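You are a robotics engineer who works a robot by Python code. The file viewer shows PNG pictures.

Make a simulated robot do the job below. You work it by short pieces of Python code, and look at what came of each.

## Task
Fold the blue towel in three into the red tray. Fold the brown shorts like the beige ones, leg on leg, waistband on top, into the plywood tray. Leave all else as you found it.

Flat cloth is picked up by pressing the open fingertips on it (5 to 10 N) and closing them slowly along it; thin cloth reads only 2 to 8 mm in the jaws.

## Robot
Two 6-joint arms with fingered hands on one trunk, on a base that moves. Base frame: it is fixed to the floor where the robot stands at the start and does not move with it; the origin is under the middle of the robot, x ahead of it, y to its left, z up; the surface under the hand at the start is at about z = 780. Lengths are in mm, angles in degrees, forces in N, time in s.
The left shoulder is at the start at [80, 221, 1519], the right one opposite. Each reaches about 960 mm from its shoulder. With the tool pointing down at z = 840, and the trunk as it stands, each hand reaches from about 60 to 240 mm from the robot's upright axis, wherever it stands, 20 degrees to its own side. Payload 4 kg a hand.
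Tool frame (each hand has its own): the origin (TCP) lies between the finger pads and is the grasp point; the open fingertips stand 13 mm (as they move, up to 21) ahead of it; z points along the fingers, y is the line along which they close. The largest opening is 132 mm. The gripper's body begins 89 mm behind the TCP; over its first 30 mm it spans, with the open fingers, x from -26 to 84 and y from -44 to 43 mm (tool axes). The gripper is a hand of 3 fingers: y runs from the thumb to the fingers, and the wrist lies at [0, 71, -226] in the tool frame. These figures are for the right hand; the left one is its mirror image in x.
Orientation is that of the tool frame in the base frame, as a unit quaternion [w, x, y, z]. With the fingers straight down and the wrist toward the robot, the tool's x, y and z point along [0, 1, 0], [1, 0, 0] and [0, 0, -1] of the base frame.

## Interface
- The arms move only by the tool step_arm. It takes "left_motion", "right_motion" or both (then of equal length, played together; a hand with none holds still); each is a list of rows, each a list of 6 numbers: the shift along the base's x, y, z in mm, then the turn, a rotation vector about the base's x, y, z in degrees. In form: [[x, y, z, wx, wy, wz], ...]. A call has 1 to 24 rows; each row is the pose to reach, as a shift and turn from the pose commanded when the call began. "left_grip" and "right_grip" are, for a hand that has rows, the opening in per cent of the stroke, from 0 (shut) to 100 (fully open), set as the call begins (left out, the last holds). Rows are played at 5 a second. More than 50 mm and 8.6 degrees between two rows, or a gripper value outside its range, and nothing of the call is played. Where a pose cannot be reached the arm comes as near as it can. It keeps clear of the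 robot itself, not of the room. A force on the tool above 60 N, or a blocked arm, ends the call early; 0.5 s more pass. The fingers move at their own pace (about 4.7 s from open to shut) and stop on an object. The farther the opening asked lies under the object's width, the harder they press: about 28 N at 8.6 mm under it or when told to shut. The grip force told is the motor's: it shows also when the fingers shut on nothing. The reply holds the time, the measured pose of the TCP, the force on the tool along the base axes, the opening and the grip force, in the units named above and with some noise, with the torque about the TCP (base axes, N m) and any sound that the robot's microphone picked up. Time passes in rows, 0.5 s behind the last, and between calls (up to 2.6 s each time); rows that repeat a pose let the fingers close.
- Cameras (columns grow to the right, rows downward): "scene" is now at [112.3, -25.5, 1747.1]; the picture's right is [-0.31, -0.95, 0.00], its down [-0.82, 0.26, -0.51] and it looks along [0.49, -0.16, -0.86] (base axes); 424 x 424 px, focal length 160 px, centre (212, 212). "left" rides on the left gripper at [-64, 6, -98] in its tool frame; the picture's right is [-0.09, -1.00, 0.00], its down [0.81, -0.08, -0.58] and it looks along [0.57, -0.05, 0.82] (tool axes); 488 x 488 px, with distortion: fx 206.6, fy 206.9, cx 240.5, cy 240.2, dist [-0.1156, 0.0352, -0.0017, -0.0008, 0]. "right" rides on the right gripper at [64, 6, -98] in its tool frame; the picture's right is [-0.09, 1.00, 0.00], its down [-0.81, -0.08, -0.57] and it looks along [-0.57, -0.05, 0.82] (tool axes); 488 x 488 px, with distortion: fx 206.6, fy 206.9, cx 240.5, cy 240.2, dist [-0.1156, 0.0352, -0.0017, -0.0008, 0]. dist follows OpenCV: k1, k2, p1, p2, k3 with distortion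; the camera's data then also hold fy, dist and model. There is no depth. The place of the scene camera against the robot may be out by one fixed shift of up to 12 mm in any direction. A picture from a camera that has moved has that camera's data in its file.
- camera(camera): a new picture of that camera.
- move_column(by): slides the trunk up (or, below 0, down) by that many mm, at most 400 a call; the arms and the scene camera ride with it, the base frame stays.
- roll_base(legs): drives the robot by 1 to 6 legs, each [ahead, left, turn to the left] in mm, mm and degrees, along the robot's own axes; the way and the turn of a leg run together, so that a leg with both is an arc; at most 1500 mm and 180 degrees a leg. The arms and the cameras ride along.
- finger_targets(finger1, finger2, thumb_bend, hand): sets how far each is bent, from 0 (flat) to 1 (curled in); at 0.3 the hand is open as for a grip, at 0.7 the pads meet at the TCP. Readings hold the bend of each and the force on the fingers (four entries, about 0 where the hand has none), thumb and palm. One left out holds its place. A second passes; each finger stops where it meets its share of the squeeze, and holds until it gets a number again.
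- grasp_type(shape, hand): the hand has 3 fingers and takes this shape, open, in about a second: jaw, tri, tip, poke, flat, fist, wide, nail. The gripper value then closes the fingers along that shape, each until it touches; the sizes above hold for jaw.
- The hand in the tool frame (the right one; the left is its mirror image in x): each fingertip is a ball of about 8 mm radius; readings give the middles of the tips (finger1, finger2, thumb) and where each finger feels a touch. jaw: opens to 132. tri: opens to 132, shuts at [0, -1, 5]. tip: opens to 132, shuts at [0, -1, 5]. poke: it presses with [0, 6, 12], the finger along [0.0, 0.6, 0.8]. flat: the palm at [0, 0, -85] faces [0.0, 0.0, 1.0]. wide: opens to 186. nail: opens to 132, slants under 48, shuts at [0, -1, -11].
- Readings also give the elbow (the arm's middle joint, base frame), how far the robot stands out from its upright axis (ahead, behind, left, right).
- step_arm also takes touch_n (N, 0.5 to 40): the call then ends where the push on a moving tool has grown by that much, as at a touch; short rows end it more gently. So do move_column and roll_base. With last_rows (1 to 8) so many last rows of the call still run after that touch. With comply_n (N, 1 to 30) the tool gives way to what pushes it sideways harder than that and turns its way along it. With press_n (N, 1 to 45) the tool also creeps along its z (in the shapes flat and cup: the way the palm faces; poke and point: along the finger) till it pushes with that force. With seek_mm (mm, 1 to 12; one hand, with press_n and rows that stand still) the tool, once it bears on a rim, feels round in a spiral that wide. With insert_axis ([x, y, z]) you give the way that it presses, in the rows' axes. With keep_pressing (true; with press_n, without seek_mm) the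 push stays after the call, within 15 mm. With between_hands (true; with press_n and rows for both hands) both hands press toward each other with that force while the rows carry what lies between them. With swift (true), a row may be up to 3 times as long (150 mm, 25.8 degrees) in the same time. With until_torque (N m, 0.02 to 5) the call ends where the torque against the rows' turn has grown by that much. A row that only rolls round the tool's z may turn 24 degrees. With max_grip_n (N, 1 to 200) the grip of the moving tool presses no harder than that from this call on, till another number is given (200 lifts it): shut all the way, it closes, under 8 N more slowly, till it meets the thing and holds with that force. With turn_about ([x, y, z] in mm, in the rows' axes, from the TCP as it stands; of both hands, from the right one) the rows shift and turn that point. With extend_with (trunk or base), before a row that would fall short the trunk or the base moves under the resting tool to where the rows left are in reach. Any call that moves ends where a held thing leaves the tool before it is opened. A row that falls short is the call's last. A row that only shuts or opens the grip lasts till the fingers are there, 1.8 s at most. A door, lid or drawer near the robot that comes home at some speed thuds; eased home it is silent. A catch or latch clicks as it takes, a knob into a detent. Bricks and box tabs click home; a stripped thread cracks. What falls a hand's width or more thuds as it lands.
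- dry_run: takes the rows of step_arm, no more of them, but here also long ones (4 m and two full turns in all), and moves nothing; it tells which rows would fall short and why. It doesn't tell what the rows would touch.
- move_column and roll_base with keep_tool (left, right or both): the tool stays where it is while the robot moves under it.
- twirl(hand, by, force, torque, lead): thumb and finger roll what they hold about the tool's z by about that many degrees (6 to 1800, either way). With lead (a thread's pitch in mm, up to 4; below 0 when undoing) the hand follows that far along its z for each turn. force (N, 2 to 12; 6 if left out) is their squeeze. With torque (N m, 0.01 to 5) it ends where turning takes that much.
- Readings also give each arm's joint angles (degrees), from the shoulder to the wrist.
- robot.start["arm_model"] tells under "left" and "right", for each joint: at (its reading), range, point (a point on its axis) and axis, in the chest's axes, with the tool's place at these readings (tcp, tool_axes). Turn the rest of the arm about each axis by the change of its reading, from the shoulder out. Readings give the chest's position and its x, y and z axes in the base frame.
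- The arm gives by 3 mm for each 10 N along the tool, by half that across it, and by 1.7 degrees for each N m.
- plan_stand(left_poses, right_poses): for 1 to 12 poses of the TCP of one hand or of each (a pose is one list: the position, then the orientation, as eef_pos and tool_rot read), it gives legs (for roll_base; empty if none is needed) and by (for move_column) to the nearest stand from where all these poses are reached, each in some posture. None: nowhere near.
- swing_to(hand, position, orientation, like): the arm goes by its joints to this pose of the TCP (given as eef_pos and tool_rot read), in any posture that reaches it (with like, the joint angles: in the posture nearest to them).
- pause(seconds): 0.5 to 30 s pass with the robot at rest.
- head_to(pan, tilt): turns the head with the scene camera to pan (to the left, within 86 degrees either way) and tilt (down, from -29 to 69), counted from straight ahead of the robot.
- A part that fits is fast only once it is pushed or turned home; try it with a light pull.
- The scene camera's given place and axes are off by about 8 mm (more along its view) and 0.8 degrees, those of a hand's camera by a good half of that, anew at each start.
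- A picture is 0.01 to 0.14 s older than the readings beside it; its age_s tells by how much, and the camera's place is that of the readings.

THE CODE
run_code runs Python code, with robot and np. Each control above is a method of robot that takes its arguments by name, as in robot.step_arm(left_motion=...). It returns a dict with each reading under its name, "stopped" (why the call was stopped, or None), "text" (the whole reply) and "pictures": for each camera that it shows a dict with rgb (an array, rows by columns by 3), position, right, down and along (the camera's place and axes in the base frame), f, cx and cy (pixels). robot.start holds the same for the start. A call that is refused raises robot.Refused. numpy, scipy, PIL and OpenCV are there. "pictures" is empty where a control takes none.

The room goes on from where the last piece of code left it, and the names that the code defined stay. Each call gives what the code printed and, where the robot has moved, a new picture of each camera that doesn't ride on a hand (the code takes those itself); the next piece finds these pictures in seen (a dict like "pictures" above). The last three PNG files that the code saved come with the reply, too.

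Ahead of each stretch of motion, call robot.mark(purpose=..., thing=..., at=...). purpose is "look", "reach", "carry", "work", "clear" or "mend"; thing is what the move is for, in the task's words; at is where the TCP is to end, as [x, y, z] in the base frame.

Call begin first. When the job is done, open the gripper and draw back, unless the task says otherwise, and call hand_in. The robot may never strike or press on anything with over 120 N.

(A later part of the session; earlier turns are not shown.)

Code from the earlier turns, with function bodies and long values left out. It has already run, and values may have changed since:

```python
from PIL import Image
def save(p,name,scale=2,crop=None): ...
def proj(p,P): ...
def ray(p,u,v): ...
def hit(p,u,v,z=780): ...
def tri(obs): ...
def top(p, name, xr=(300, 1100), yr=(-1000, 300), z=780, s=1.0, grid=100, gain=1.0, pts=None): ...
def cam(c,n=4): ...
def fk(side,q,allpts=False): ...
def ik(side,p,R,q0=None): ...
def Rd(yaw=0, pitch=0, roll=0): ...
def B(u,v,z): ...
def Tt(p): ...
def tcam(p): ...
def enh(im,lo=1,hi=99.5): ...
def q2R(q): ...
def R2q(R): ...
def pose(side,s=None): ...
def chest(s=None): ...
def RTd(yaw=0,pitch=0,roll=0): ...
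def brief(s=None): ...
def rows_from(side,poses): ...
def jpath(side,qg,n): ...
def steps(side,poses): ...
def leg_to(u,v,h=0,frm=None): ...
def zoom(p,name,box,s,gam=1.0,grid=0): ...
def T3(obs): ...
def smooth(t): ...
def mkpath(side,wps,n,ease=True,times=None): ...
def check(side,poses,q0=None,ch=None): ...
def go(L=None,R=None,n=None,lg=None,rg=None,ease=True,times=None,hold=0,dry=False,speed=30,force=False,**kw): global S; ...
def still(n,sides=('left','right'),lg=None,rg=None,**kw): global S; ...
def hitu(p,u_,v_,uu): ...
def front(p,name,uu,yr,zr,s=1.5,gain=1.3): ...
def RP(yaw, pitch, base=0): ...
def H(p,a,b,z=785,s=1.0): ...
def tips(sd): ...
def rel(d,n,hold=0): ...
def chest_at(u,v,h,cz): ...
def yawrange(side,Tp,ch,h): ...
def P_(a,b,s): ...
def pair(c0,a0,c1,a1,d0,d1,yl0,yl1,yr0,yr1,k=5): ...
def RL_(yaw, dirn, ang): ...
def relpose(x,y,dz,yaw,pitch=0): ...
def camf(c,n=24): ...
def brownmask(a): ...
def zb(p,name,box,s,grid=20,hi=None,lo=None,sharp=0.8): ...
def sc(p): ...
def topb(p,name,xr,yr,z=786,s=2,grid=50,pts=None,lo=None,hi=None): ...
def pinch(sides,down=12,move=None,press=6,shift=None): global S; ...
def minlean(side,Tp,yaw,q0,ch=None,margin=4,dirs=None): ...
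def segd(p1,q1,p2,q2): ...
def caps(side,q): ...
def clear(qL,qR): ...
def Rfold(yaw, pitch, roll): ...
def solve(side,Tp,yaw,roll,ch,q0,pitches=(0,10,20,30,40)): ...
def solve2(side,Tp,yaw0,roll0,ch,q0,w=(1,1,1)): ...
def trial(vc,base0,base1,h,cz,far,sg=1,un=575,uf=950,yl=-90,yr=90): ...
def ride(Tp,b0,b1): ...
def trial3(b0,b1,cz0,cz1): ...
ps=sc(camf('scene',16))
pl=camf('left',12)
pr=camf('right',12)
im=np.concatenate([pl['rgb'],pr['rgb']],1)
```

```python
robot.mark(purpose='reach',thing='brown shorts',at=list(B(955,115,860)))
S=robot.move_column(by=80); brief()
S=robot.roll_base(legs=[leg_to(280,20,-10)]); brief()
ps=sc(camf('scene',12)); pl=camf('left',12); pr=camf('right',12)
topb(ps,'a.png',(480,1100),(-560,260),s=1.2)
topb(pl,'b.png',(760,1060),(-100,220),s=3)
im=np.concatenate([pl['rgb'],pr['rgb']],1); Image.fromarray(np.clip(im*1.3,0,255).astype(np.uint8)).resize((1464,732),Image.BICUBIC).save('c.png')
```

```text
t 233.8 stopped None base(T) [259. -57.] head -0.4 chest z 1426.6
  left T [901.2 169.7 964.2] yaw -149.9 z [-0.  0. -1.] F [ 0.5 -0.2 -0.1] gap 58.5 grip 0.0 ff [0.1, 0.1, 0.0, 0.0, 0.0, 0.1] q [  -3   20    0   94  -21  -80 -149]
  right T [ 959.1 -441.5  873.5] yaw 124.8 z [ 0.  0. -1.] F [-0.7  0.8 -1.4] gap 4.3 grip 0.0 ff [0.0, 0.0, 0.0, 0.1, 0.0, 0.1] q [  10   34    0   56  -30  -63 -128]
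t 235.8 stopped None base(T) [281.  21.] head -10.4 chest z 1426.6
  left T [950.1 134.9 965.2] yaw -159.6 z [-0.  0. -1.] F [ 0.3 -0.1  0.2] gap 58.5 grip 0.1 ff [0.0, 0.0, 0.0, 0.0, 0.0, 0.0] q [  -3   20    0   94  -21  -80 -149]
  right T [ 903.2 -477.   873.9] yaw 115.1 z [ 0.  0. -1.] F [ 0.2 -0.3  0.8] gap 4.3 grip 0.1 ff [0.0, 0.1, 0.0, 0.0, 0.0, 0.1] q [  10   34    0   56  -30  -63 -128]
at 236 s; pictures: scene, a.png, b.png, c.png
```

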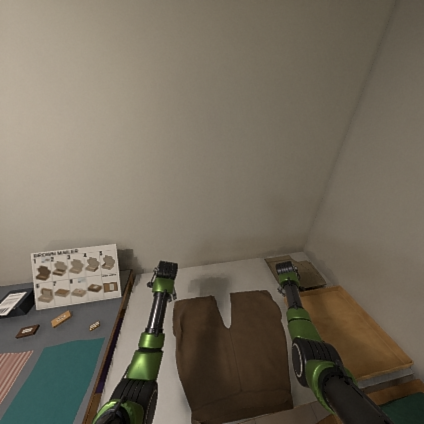

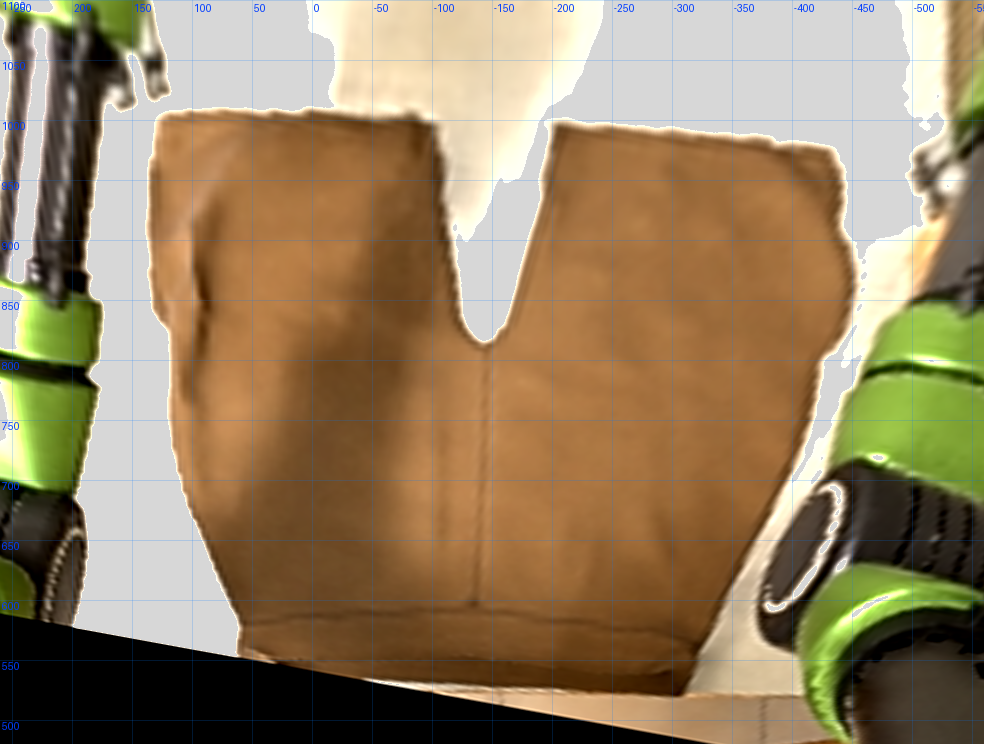

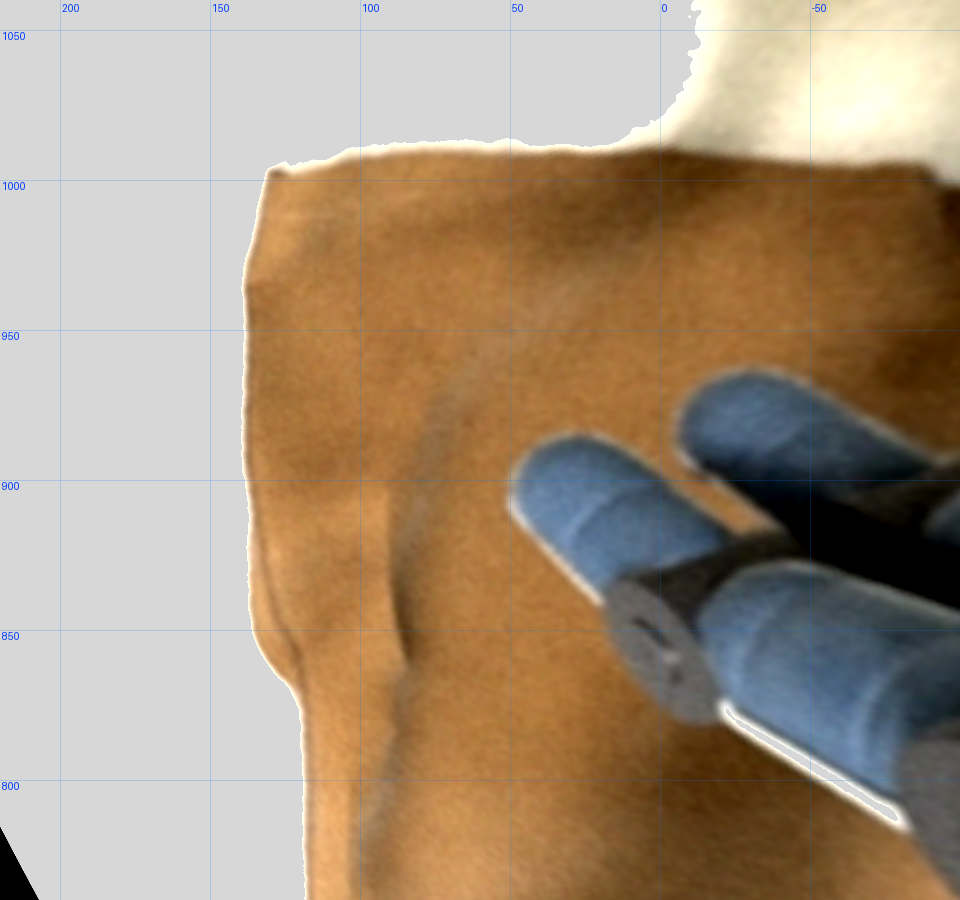

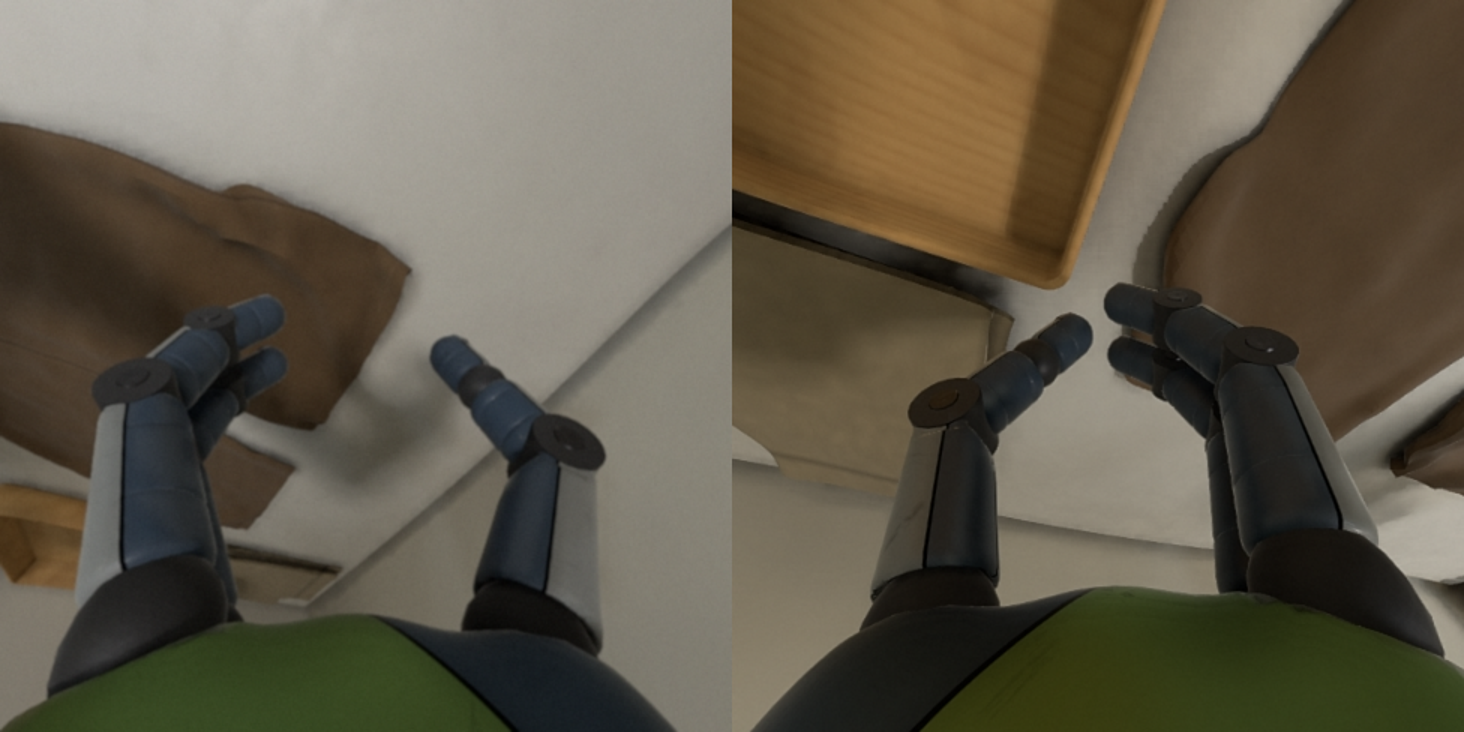

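```python
def sim(L,R,n=20,times=None,ch=None,qL=None,qR=None,verbose=True):
    out={}
    for sd,w,q0 in (('left',L,qL),('right',R,qR)):
        if w: out[sd]=check(sd,mkpath(sd,w,n,True,times),q0=q0,ch=ch)
        else: out[sd]=(np.zeros(n),np.tile(S[sd+'_joint angles'],(n,1)))
    cl=[clear(a,b) for a,b in zip(out['left'][1],out['right'][1])]
    if verbose:
        print('errL',out['left'][0].round().astype(int)); print('errR',out['right'][0].round().astype(int)); print('clear',np.round(cl).astype(int)); print('qL',out['left'][1][-1].round(),'qR',out['right'][1][-1].round())
    return out,cl
L=[((960,124,900),RP(-120,3)),((966,118,825),RP(-90,5))]
R=[((680,-230,875),RTd(112)),((590,46,830),RTd(110))]
sim(L,R,22,times=[0.55,1]); go(L=L,R=R,n=22,times=[0.55,1],dry=True)
```

```text
errL [0 0 0 0 0 0 0 0 0 0 0 0 0 0 0 0 0 0 0 0 0 0]
errR [0 0 0 0 0 0 0 0 0 0 0 0 0 0 0 0 0 0 0 0 0 3]
clear [292 292 292 292 292 289 287 283 273 243 212 181 151 123  96  69  42  18
   0 -11 -15 -12]
qL [ -8.  34.   0.  47. -39. -91. -67.] qR [ -63.    3.    0.   93.  -37. -115.  -68.]
DRY 22 right hand would fall short: row 21, 22 (row 21: the arm would meet the other arm; short by 21.0 mm and 0.0 degrees; the last pose is in reach with the trunk moved by 100.0 mm; with extend_with the robot looks for a place from which the rows are in reach)
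left fingertips at the last pose, as now bent (base frame): [[950.0, -118.0, 819.0], [974.0, -123.0, 821.0], [978.0, -47.0, 821.0]]
right fingertips at the last pose, as now bent (base frame): [[573.0, -69.0, 825.0], [597.0, -66.0, 826.0], [588.0, -89.0, 827.0]]
at 236 s; pictures: scene
```

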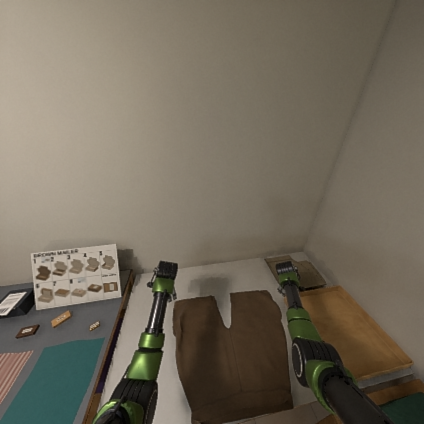

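```python
c,C=chest()
for dz in (0,15,30,45):
    ch=(c+[0,0,dz],C)
    for pl_,pit in (((960,123,797),3),((960,123,797),8),((968,123,797),12)):
        e,qL=check('left',[(B(*pl_),RP(-90,pit))],q0=[-8,34,0,47,-39,-91,-67],ch=ch)
        o=[]
        for pr_,Rr in (((590,50,797),RTd(110)),((590,50,820),RTd(110)),((590,50,797),RP(110,8)),((590,50,797),RP(110,-6)),((590,50,797),RTd(95))):
            e2,qR=check('right',[(B(*pr_),Rr)],q0=[-63,3,0,93,-37,-110,-68],ch=ch)
            o.append('e%d c%d q6 %d'%(e2[0],clear(qL[0],qR[0]),qR[0][5]))
        print(dz,pl_,pit,'eL',e.round(),qL[0].round(),o)
```

```text
0 (960, 123, 797) 3 eL [0.] [ -7.  37.   0.  38. -39. -87. -65.] ['e0 c27 q6 -111', 'e0 c9 q6 -114', 'e0 c49 q6 -109', 'e0 c15 q6 -112', 'e13 c26 q6 -114']
0 (960, 123, 797) 8 eL [0.] [ -8.  32.   0.  46. -40. -86. -63.] ['e0 c-1 q6 -111', 'e0 c-20 q6 -114', 'e0 c18 q6 -109', 'e0 c-10 q6 -112', 'e13 c0 q6 -114']
0 (968, 123, 797) 12 eL [0.] [ -8.  30.   0.  48. -42. -84. -61.] ['e0 c-9 q6 -111', 'e0 c-28 q6 -114', 'e0 c9 q6 -109', 'e0 c-17 q6 -112', 'e13 c-7 q6 -114']
15 (960, 123, 797) 3 eL [0.] [ -7.  39.   0.  30. -39. -83. -62.] ['e0 c55 q6 -109', 'e0 c36 q6 -112', 'e0 c76 q6 -107', 'e0 c43 q6 -110', 'e3 c48 q6 -114']
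15 (960, 123, 797) 8 eL [0.] [ -8.  33.   0.  41. -40. -84. -61.] ['e0 c19 q6 -109', 'e0 c0 q6 -112', 'e0 c39 q6 -107', 'e0 c9 q6 -110', 'e3 c14 q6 -114']
15 (968, 123, 797) 12 eL [0.] [ -8.  32.   0.  43. -42. -82. -58.] ['e0 c10 q6 -109', 'e0 c-9 q6 -112', 'e0 c29 q6 -107', 'e0 c0 q6 -110', 'e3 c5 q6 -114']
30 (960, 123, 797) 3 eL [0.] [ -7.  47.   0.  12. -40. -75. -55.] ['e0 c108 q6 -106', 'e0 c94 q6 -110', 'e0 c136 q6 -105', 'e0 c89 q6 -108', 'e0 c94 q6 -113']
30 (960, 123, 797) 8 eL [0.] [ -8.  35.   0.  34. -41. -80. -58.] ['e0 c44 q6 -106', 'e0 c24 q6 -110', 'e0 c63 q6 -105', 'e0 c29 q6 -108', 'e0 c34 q6 -113']
30 (968, 123, 797) 12 eL [0.] [ -8.  33.   0.  37. -42. -79. -56.] ['e0 c33 q6 -106', 'e0 c13 q6 -110', 'e0 c52 q6 -105', 'e0 c18 q6 -108', 'e0 c22 q6 -113']
45 (960, 123, 797) 3 eL [8.] [ -7.  46.   0.  12. -41. -73. -54.] ['e0 c109 q6 -104', 'e0 c95 q6 -108', 'e0 c137 q6 -103', 'e0 c90 q6 -105', 'e0 c95 q6 -111']
45 (960, 123, 797) 8 eL [0.] [ -8.  39.   0.  25. -42. -76. -54.] ['e0 c74 q6 -104', 'e0 c58 q6 -108', 'e0 c99 q6 -103', 'e0 c55 q6 -105', 'e0 c60 q6 -111']
45 (968, 123, 797) 12 eL [0.] [ -8.  36.   0.  29. -43. -75. -52.] ['e0 c58 q6 -104', 'e0 c42 q6 -108', 'e0 c82 q6 -103', 'e0 c40 q6 -105', 'e0 c45 q6 -111']
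at 236 s; pictures: none, as the robot has not moved
```

```python
L=[((964,126,860),RP(-105,3)),((967,123,812),RP(-90,3))]
R=[((680,-200,862),RP(112,2)),((590,49,814),RP(110,5))]
out,cl=sim(L,R,23,times=[0.55,1])
robot.mark(purpose='reach',thing='brown shorts',at=list(B(967,123,812)))
if min(cl)>5:
    ok=go(L=L,R=R,n=23,times=[0.55,1],lg=29,rg=29)
    pl=camf('left',12); pr=camf('right',12)
    print(tips('left'),tips('right'))
    topb(pl,'a.png',(860,1060),(20,220),s=4,grid=20,pts=tips('left'))
    topb(pr,'b.png',(500,700),(-60,140),s=4,grid=20,pts=tips('right'))
    im=np.concatenate([pl['rgb'],pr['rgb']],1); Image.fromarray(np.clip(im*1.3,0,255).astype(np.uint8)).resize((1464,732),Image.BICUBIC).save('c.png')
```

```text
errL [0 0 0 0 0 0 0 0 0 0 0 0 0 0 0 0 0 0 0 0 0 0 0]
errR [0 0 0 0 0 0 0 0 0 0 0 0 0 0 0 0 0 0 0 0 0 0 0]
clear [292 292 292 292 289 285 284 275 254 224 194 166 141 117  95  73  53  38
  28  24  24  26  30]
qL [ -7.  37.   0.  40. -39. -89. -67.] qR [ -66.    2.    0.   91.  -39. -112.  -62.]
t 241.7 stopped None base(T) [281.  21.] head -10.4 chest z 1426.6
  left T [966.5 124.2 812.3] yaw -89.9 z [ 0.05  0.01 -1.  ] F [ 0.  -0.5  0.5] gap 39.0 grip 0.0 ff [0.0, 0.0, 0.0, 0.0, 0.0, 0.0] q [ -7  36   0  42 -39 -90 -67]
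  right T [590.   50.2 814.8] yaw 109.8 z [ 0.08 -0.   -1.  ] F [-0.2 -0.6  0.6] gap 37.4 grip 0.1 ff [0.1, 0.1, 0.1, 0.1, 0.1, 0.1] q [ -66    2    0   92  -39 -113  -62]
   ["left joints allow a turn about the tool's z of: [20.0, -30.0]", "right joints allow a turn about the tool's z of: [0.0, -110.0]"]
[array([954.22769138,  96.98049996, 806.37801859]), array([978.59730186,  97.50034085, 807.59121702]), array([966.28496341, 152.48242915, 808.5432086 ])] [array([569.56308218,  70.94338444, 807.32701757]), array([592.14167078,  79.82676244, 810.15772984]), array([599.6440692 ,  24.10291129, 812.27820882])]
at 242 s; pictures: scene, a.png, b.png, c.png
```

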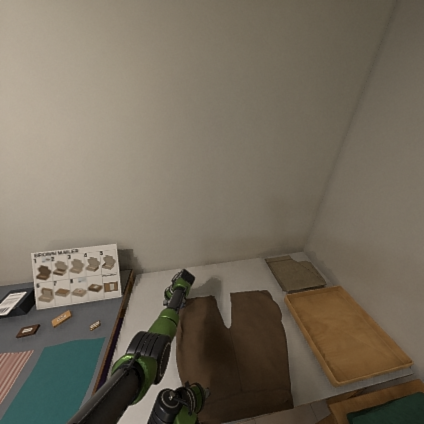

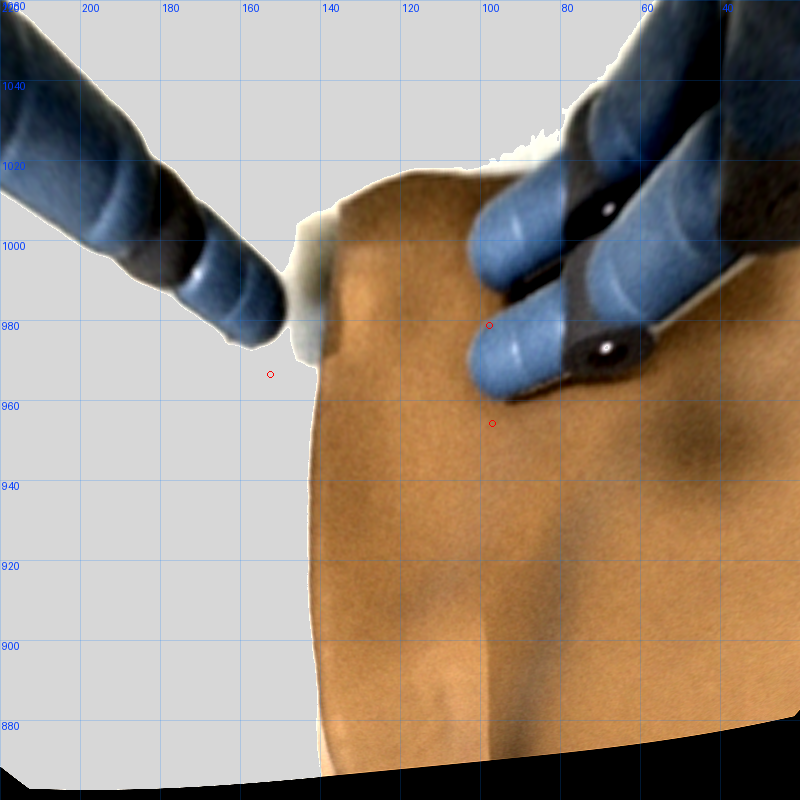

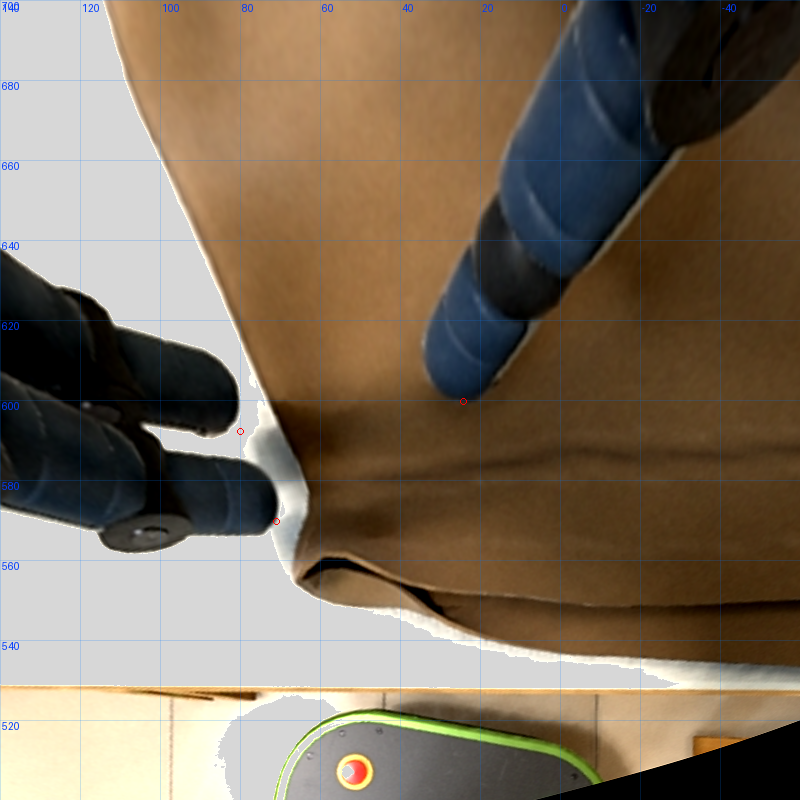

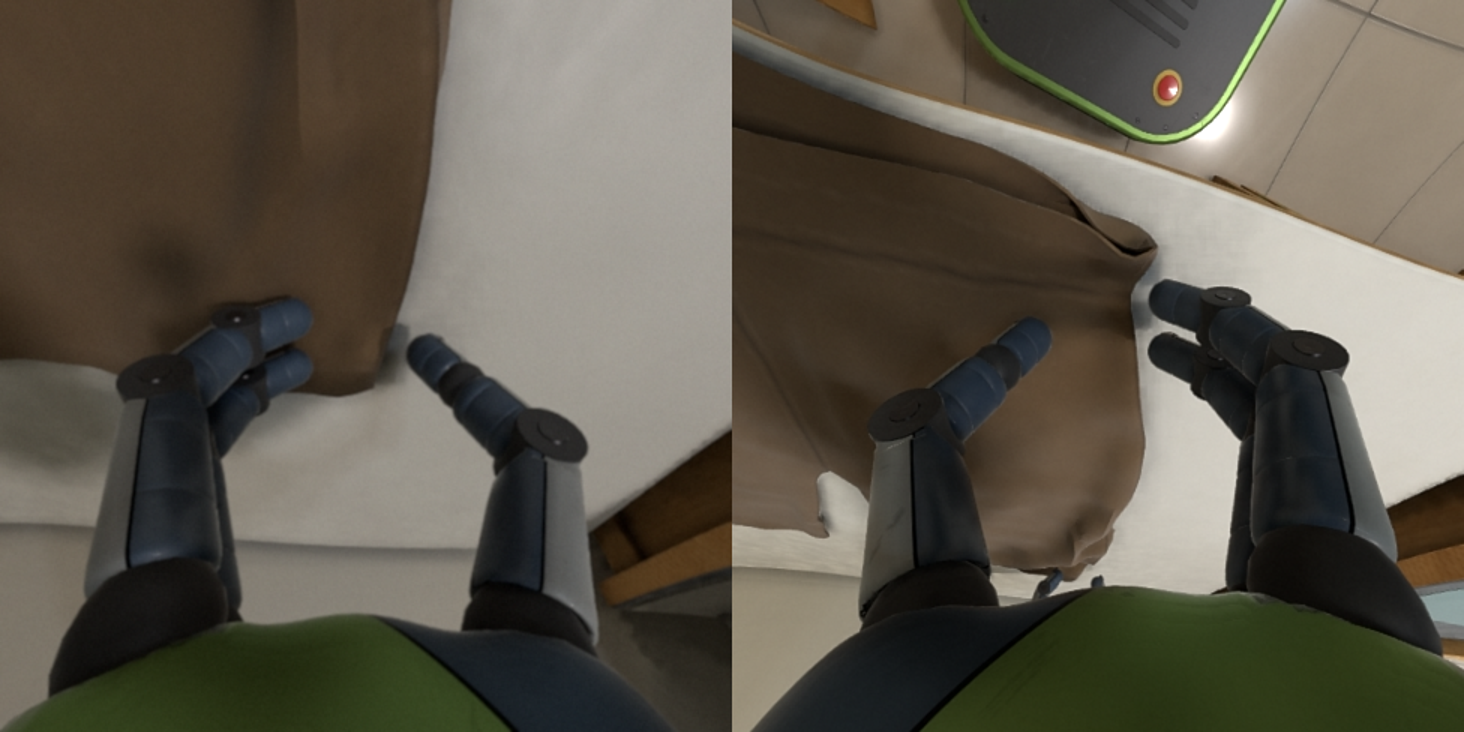

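```python
robot.mark(purpose='reach',thing='brown shorts',at=list(B(967,106,797)))
pinch(('left','right'),down={'left':14,'right':15},move={'left':1.0,'right':-1.0},press=6,shift={'right':(0,2)})
pl=camf('left',8); pr=camf('right',8)
im=np.concatenate([pl['rgb'],pr['rgb']],1); Image.fromarray(np.clip(im*1.5,0,255).astype(np.uint8)).resize((1464,732),Image.BICUBIC).save('c.png')
```

```text
t 243.3 stopped None base(T) [281.  21.] head -10.4 chest z 1426.6
  left T [967.6 123.9 795.7] yaw -90.0 z [ 0.05 -0.   -1.  ] F [-1.6  0.1  9.5] gap 38.2 grip 0.1 ff [0.0, 0.0, 0.0, 0.0, 0.1, 0.1] q [ -7  38   0  35 -39 -86 -64]
  right T [589.9  51.4 796.8] yaw 109.9 z [ 0.08 -0.   -1.  ] F [-0.1 -0.   2. ] gap 37.4 grip 0.0 ff [1.0, 0.0, 0.1, 0.0, 0.0, 0.0] q [ -66    3    0   88  -38 -110  -60]
   ["left joints allow a turn about the tool's z of: [30.0, -10.0]", "right joints allow a turn about the tool's z of: [10.0, -110.0]"]
t 245.8 stopped None base(T) [281.  21.] head -10.4 chest z 1426.6
  left T [967.8 105.8 796.7] yaw -89.9 z [ 0.05  0.   -1.  ] F [ 1.  -0.6  4.4] gap 0.0 grip 27.9 ff [0.0, 0.0, 0.0, 0.0, 0.0, 0.0] q [ -9  40   0  31 -39 -86 -62]
  right T [596.8  36.6 796.6] yaw 109.9 z [ 0.08  0.   -1.  ] F [-0.8  2.2  7.9] gap 0.0 grip 28.3 ff [0.0, 0.0, 0.1, 0.0, 0.1, 0.0] q [ -64    1    0   90  -38 -109  -62]
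   ["left joints allow a turn about the tool's z of: [40.0, -10.0]", "right joints allow a turn about the tool's z of: [10.0, -110.0]"]
at 246 s; pictures: scene, c.png
```

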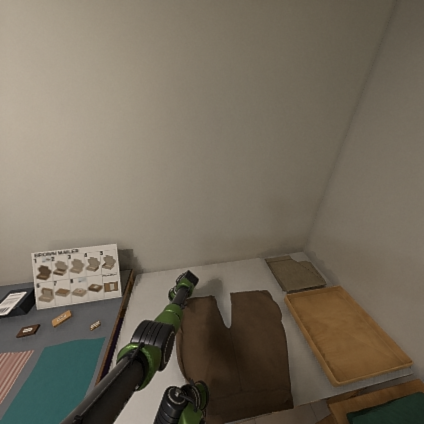

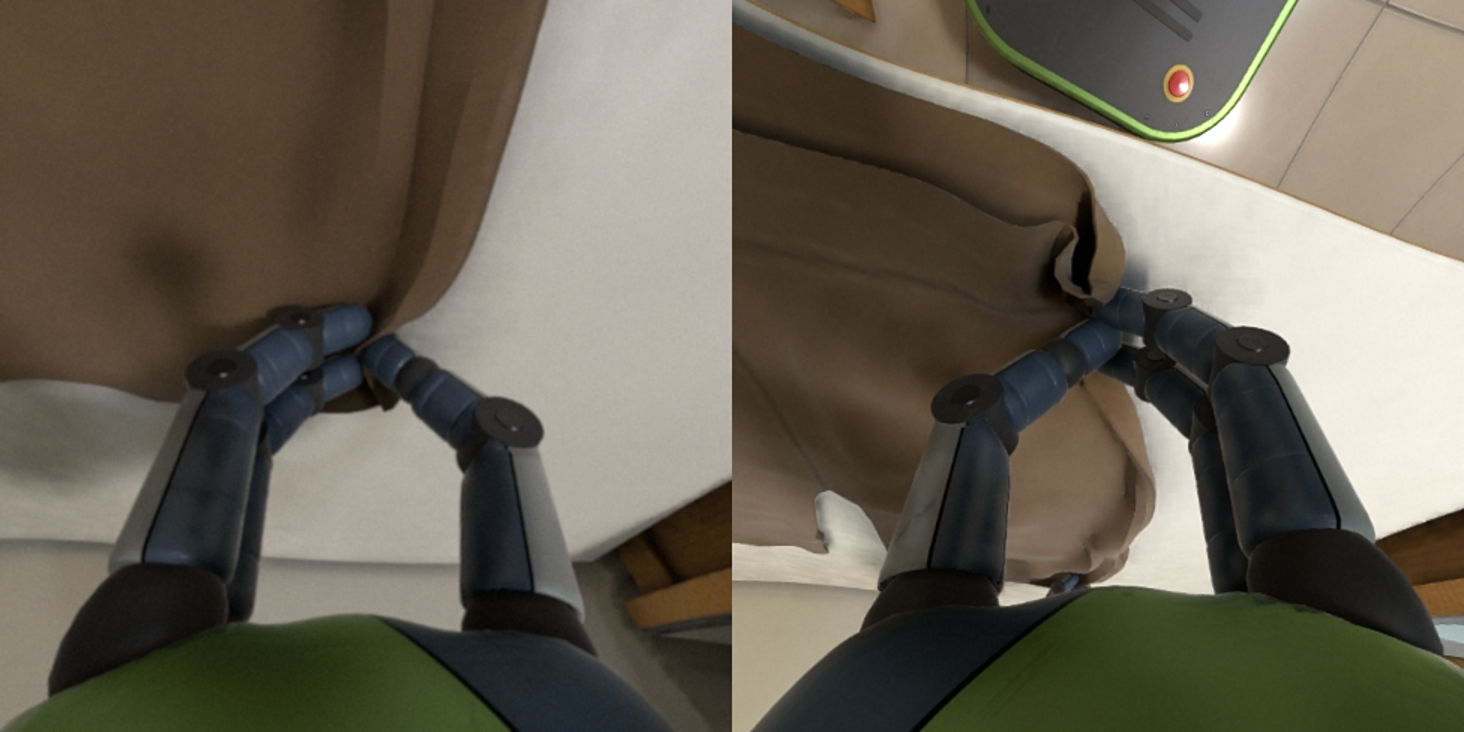

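```python
ch=chest(); qL=S['left_joint angles']; qR=S['right_joint angles']
def keyR(sd,p,y,ro,q,ch,w=(1,0.5,1)):
    q2,e,rv=solve2(sd,p,y,ro,ch,q,w=w); c,C=ch; return C@fk(sd,q2)[1],q2,e,rv
for (l1,r1,l2,r2) in [((966,88,875),(596,12,845),(960,15,980),(594,-35,915)),((970,88,875),(596,8,845),(968,15,980),(594,-45,915))]:
    L=[];R=[];ql=qL;qr=qR
    for l,r in ((l1,r1),(l2,r2)):
        Rl,ql,e,rv=keyR('left',l,-90,0,ql,ch); Rr,qr,e2,rv2=keyR('right',r,108,0,qr,ch); L.append((l,Rl)); R.append((r,Rr)); print(ql.round(),rv.round(),qr.round(),rv2.round(),round(clear(ql,qr)))
    sim(L,R,12); go(L=L,R=R,n=12,dry=True)
```

```text
[ -10.   39.    0.   47.  -38. -100.  -72.] [-0. -0.  0.] [ -60.   -3.    0.  103.  -39. -112.  -69.] [ 2. -5.  2.] 23
[ -17.   38.    0.   67.  -42. -112.  -76.] [-1. -7. -3.] [ -58.  -11.    0.  121.  -45. -112.  -77.] [  4. -12.   4.] 19
errL [0 0 0 0 0 0 0 0 0 0 0 0]
errR [0 0 0 0 0 0 0 0 0 0 0 0]
clear [59 45 35 28 22 15 11 11 12 15 17 19]
qL [ -17.   38.    0.   67.  -42. -112.  -76.] qR [ -58.  -11.    0.  121.  -45. -112.  -77.]
DRY 12 every row is in reach
left fingertips at the last pose, as now bent (base frame): [[929.0, -185.0, 972.0], [952.0, -191.0, 975.0], [944.0, -175.0, 974.0]]
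right fingertips at the last pose, as now bent (base frame): [[561.0, -155.0, 906.0], [585.0, -153.0, 910.0], [573.0, -159.0, 911.0]]
[-10.  40.   0.  45. -38. -99. -71.] [-0. -0.  0.] [ -60.   -3.    0.  103.  -39. -112.  -70.] [ 2. -5.  2.] 30
[ -17.   41.    0.   61.  -41. -112.  -76.] [-0. -4. -2.] [ -56.  -12.    0.  122.  -45. -112.  -78.] [  4. -11.   4.] 33
errL [0 0 0 0 0 0 0 0 0 0 0 0]
errR [0 0 0 0 0 0 0 0 0 0 0 0]
clear [60 47 38 32 29 24 22 23 25 28 31 33]
qL [ -17.   41.    0.   61.  -41. -112.  -76.] qR [ -56.  -12.    0.  122.  -45. -112.  -78.]
DRY 12 every row is in reach
left fingertips at the last pose, as now bent (base frame): [[937.0, -186.0, 972.0], [960.0, -192.0, 974.0], [952.0, -177.0, 974.0]]
right fingertips at the last pose, as now bent (base frame): [[559.0, -164.0, 906.0], [583.0, -163.0, 910.0], [571.0, -168.0, 911.0]]
at 246 s; pictures: scene
```

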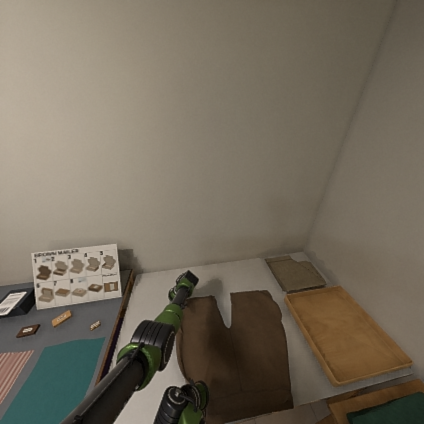

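```python
L=[];R=[];ql=qL;qr=qR
for l,r in (((969,86,875),(596,8,845)),((965,8,985),(594,-48,918))):
    Rl,ql,e,rv=keyR('left',l,-90,0,ql,ch); Rr,qr,e2,rv2=keyR('right',r,108,0,qr,ch); L.append((l,Rl)); R.append((r,Rr))
out,cl=sim(L,R,14)
robot.mark(purpose='work',thing='brown shorts',at=list(B(965,8,985)))
if min(cl)>5: go(L=L,R=R,n=14)
def look3(g=1.5):
    global ps,pl,pr
    ps=sc(camf('scene',10)); pl=camf('left',6); pr=camf('right',6)
    im=np.concatenate([pl['rgb'],pr['rgb']],1); Image.fromarray(np.clip(im*g,0,255).astype(np.uint8)).resize((1464,732),Image.BICUBIC).save('c.png')
    Image.fromarray(np.clip(ps['rgb'][224:424,80:380]*g,0,255).astype(np.uint8)).resize((1200,800),Image.BICUBIC).save('b.png')
look3()
```

```text
errL [0 0 0 0 0 0 0 0 0 0 0 0 0 0]
errR [0 0 0 0 0 0 0 0 0 0 0 0 0 0]
clear [61 50 41 34 30 25 20 18 17 18 20 22 24 26]
qL [ -18.   40.    0.   64.  -41. -112.  -76.] qR [ -56.  -12.    0.  123.  -45. -112.  -79.]
t 250.3 stopped None base(T) [281.  21.] head -10.4 chest z 1426.6
  left T [964.3   9.3 982.6] yaw -93.0 z [ 0.12 -0.01 -0.99] F [ 0.2 -0.1 -0.7] gap 0.0 grip 27.8 ff [0.0, 0.0, 0.0, 0.0, 0.0, 0.0] q [ -18   38    0   67  -42 -112  -77]
  right T [593.5 -49.1 915.4] yaw 111.6 z [ 0.2   0.07 -0.98] F [0.3 0.6 0.3] gap 0.4 grip 3.2 ff [0.1, 0.1, 0.0, 0.1, 0.1, 0.0] q [ -57  -12    0  123  -46 -112  -78]
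   ["left joints allow a turn about the tool's z of: [100.0, 0.0]", "right joints allow a turn about the tool's z of: [0.0, -90.0]"]
at 250 s; pictures: scene, c.png, b.png
```

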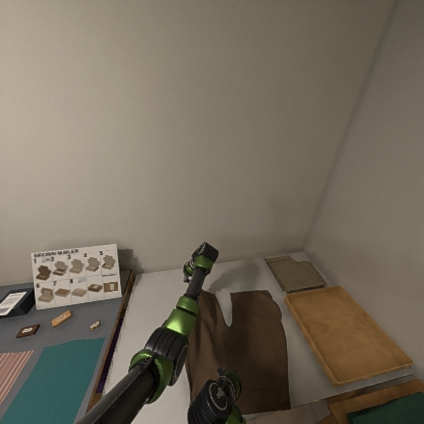

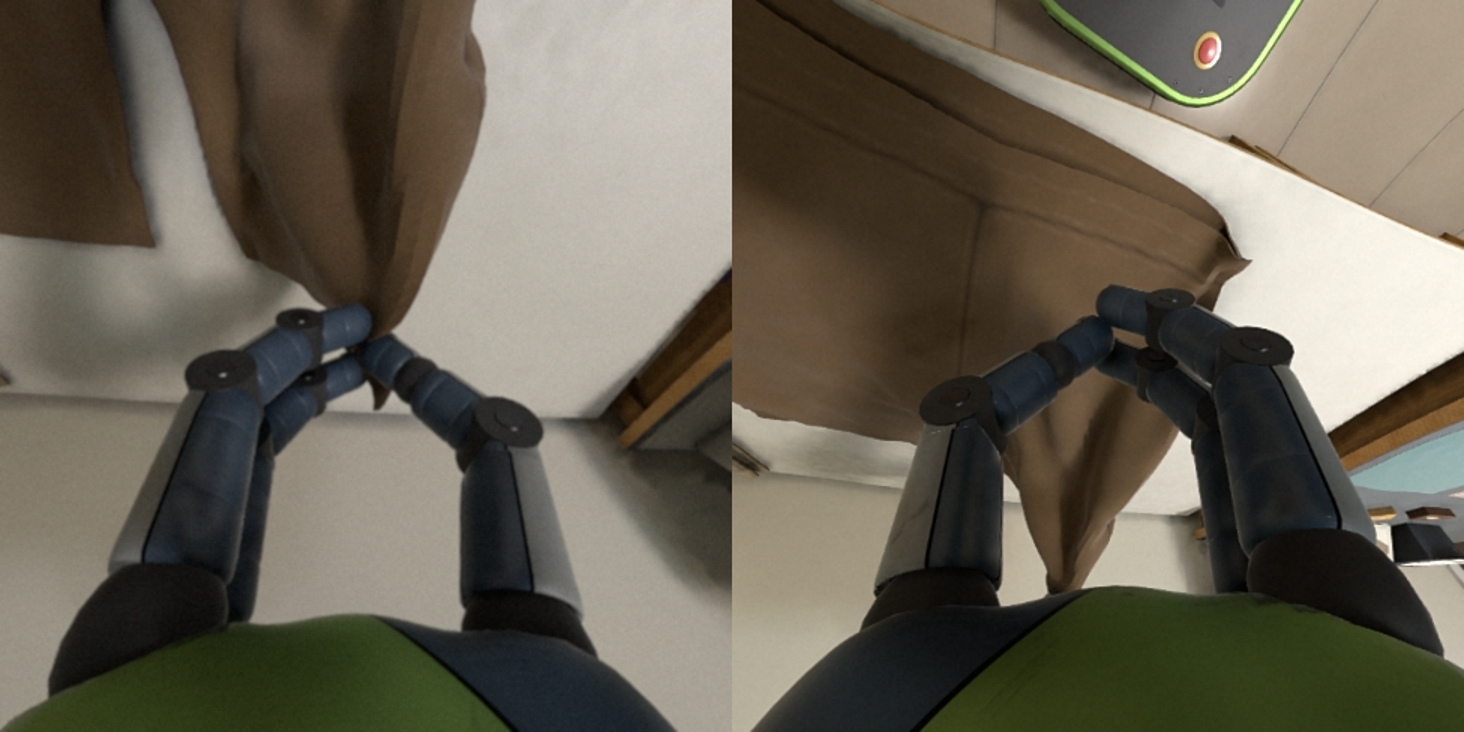

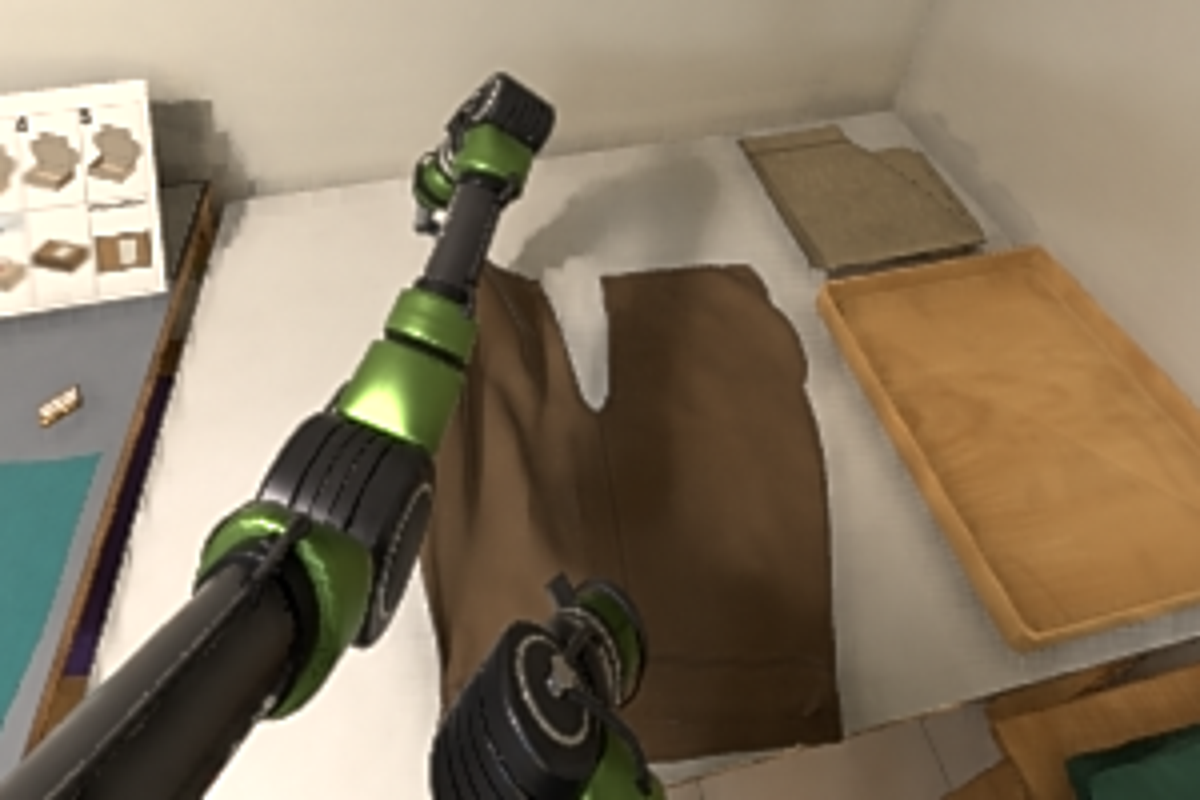

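```python
topb(pr,'a.png',(500,760),(-160,160),s=3,grid=20)
c,C=chest()
for dz in (0,20,40,60,80):
    ch=(c+[0,0,dz],C); o=[]
    for pl_ in ((965,8,985),(968,50,930),(968,86,875)):
        ql,e,rv=solve2('left',pl_,-90,0,ch,S['left_joint angles'],w=(1,0.5,1))
        e2,qR=check('right',[(B(595,40,797),RTd(110))],q0=[-63,3,0,93,-37,-110,-68],ch=ch)
        o.append('eL%d eR%d c%d'%(e,e2[0],clear(ql,qR[0])))
    print(dz,o,qR.round())
```

```text
0 ['eL0 eR0 c27', 'eL0 eR0 c45', 'eL0 eR0 c38'] [[ -62.    3.    0.   88.  -36. -110.  -66.]]
20 ['eL0 eR0 c77', 'eL0 eR0 c65', 'eL0 eR0 c63'] [[ -62.    4.    0.   84.  -35. -108.  -63.]]
40 ['eL0 eR0 c99', 'eL0 eR0 c88', 'eL0 eR0 c94'] [[ -62.    4.    0.   80.  -34. -105.  -61.]]
60 ['eL0 eR0 c121', 'eL0 eR0 c115', 'eL0 eR0 c130'] [[ -62.    5.    0.   75.  -34. -102.  -59.]]
80 ['eL0 eR0 c146', 'eL0 eR0 c149', 'eL0 eR0 c131'] [[-62.   6.   0.  70. -34. -99. -57.]]
at 250 s; pictures: a.png
```

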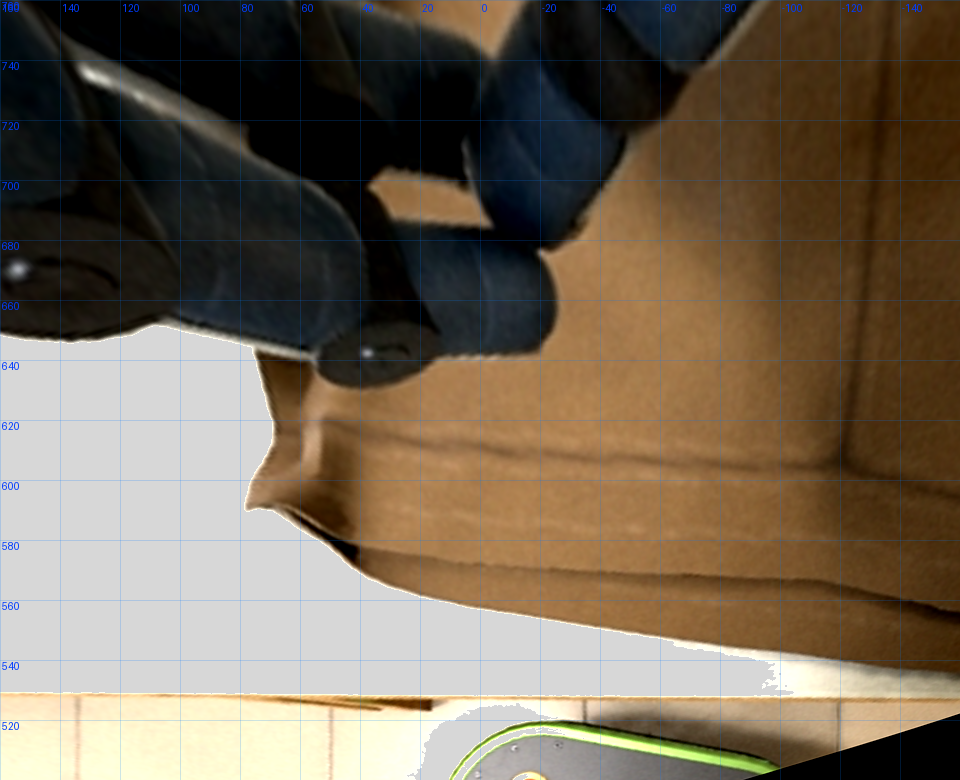

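```python
R=[((608,10,860),RP(110,6)),((620,48,808),RTd(108,1))]
out,cl=sim(None,R,10); print(check('right',[(B(620,48,797),RTd(108,1))],q0=out['right'][1][-1]))
go(R=R,n=10,dry=True)
for lp in [(965,8,985),(975,20,975),(975,45,950),(975,70,910)]:
    Rl,ql,e,rv=keyR('left',lp,-90,0,S['left_joint angles'],chest()); print(lp,rv.round(),[round(clear(ql,q)) for q in out['right'][1]])
```

```text
errL [0 0 0 0 0 0 0 0 0 0]
errR [0 0 0 0 0 0 0 0 0 0]
clear [ 16   6  -5 -14 -19 -20 -17 -12  -5   1]
qL [ -18.   38.    0.   67.  -42. -112.  -77.] qR [ -59.    7.    0.   86.  -35. -111.  -67.]
(array([1.33098414e-13]), array([[ -59.15867171,    6.8649998 ,    0.        ,   83.54714095,
         -34.80900479, -109.17753408,  -65.37927053]]))
DRY 10 right hand would fall short: row 5, 6, 7, 8, 9, 10 (row 5: the arm would meet the other arm; short by 15.0 mm and 1.0 degrees; another posture of the arm reaches the last pose; with extend_with the robot looks for a place from which the rows are in reach)
right fingertips at the last pose, as now bent (base frame): [[604.0, -76.0, 803.0], [628.0, -77.0, 803.0], [617.0, -86.0, 807.0]]
(965, 8, 985) [-1. -7. -3.] [19, 9, -1, -9, -13, -14, -11, -6, 1, 7]
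(975, 20, 975) [-0. -0. -0.] [48, 42, 34, 29, 27, 28, 30, 35, 40, 45]
(975, 45, 950) [-0. -0. -0.] [49, 41, 32, 24, 20, 19, 20, 24, 28, 33]
(975, 70, 910) [-0. -0. -0.] [51, 43, 32, 23, 17, 14, 14, 16, 20, 24]
at 250 s; pictures: scene
```

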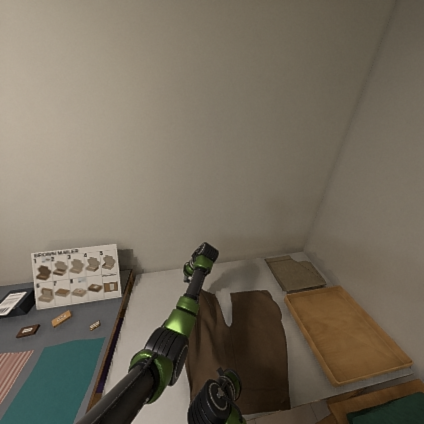

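```python
robot.mark(purpose='mend',thing='brown shorts',at=list(B(620,48,812)))
S=robot.move_column(by=32,keep_tool='left'); brief()
R=[((608,5,865),RP(110,5)),((620,48,812),RTd(108,1))]
out,cl=sim(None,R,10)
if min(cl)>3:
    go(R=R,n=10,rg=33)
    pr=camf('right',12); print(tips('right'))
    topb(pr,'a.png',(520,720),(-60,140),s=4,grid=20,pts=tips('right'))
    Image.fromarray(np.clip(pr['rgb']*1.5,0,255).astype(np.uint8)).resize((976,976),Image.BICUBIC).save('c.png')
```

```text
t 251.8 stopped None base(T) [281.  21.] head -10.4 chest z 1459.1
  left T [963.7   9.  982.8] yaw -93.0 z [ 0.11 -0.01 -0.99] F [ 0.1 -1.  -0.4] gap 0.0 grip 28.1 ff [0.0, 0.0, 0.0, 0.1, 0.0, 0.1] q [ -18   38    0   63  -41 -109  -73]
  right T [593.6 -49.6 946.6] yaw 111.6 z [ 0.2   0.07 -0.98] F [ 0.6  0.2 -0.5] gap 3.1 grip 0.2 ff [0.0, 0.0, 0.0, 0.0, 0.1, 0.0] q [ -57  -13    0  123  -45 -112  -78]
errL [0 0 0 0 0 0 0 0 0 0]
errR [0 0 0 0 0 0 0 0 0 0]
clear [16  8  1 -5 -6 -3  3 10 18 25]
qL [ -18.   38.    0.   63.  -41. -109.  -73.] qR [ -59.    7.    0.   80.  -34. -107.  -64.]
at 252 s; pictures: scene
```

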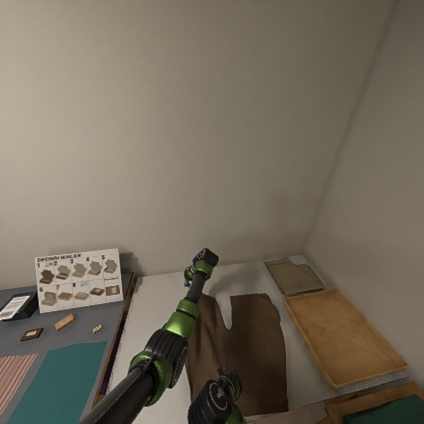

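```python
R=[((604,-22,865),RP(110,5)),((620,48,812),RTd(108,1))]
L=[((964,9,984),RP(-91,2)),((964,9,984),RP(-90,2))]
out,cl=sim(L,R,10,times=[0.5,1])
if min(cl)>3:
    go(L=L,R=R,n=10,rg=33,times=[0.5,1])
    pr=camf('right',12); print(tips('right'))
    topb(pr,'a.png',(520,720),(-60,140),s=4,grid=20,pts=tips('right'))
    Image.fromarray(np.clip(pr['rgb']*1.5,0,255).astype(np.uint8)).resize((976,976),Image.BICUBIC).save('c.png')
```

```text
errL [0 0 0 0 0 0 0 0 0 0]
errR [0 0 0 0 0 0 0 0 0 0]
clear [24 23 24 28 35 39 43 47 52 55]
qL [ -17.   43.    0.   53.  -39. -111.  -71.] qR [ -59.    7.    0.   80.  -34. -107.  -64.]
t 254.4 stopped None base(T) [281.  21.] head -10.4 chest z 1459.1
  left T [964.5   9.9 984.1] yaw -89.9 z [ 0.03 -0.   -1.  ] F [-0.3  0.  -0.4] gap 0.0 grip 27.9 ff [0.1, 0.1, 0.0, 0.0, 0.1, 0.1] q [ -17   42    0   55  -39 -112  -72]
  right T [619.1  49.3 812.7] yaw 108.2 z [-0.    0.02 -1.  ] F [0.  0.  0.9] gap 42.9 grip 0.1 ff [0.0, 0.0, 0.1, 0.0, 0.1, 0.0] q [ -60    7    0   81  -34 -107  -63]
   ["left joints allow a turn about the tool's z of: [100.0, -10.0]", "right joints allow a turn about the tool's z of: [10.0, -100.0]"]
[array([598.26408399,  74.56412957, 808.0281846 ]), array([620.59102035,  82.21493864, 808.20993532]), array([628.20856474,  20.27679662, 808.43260143])]
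at 254 s; pictures: scene, a.png, c.png
```

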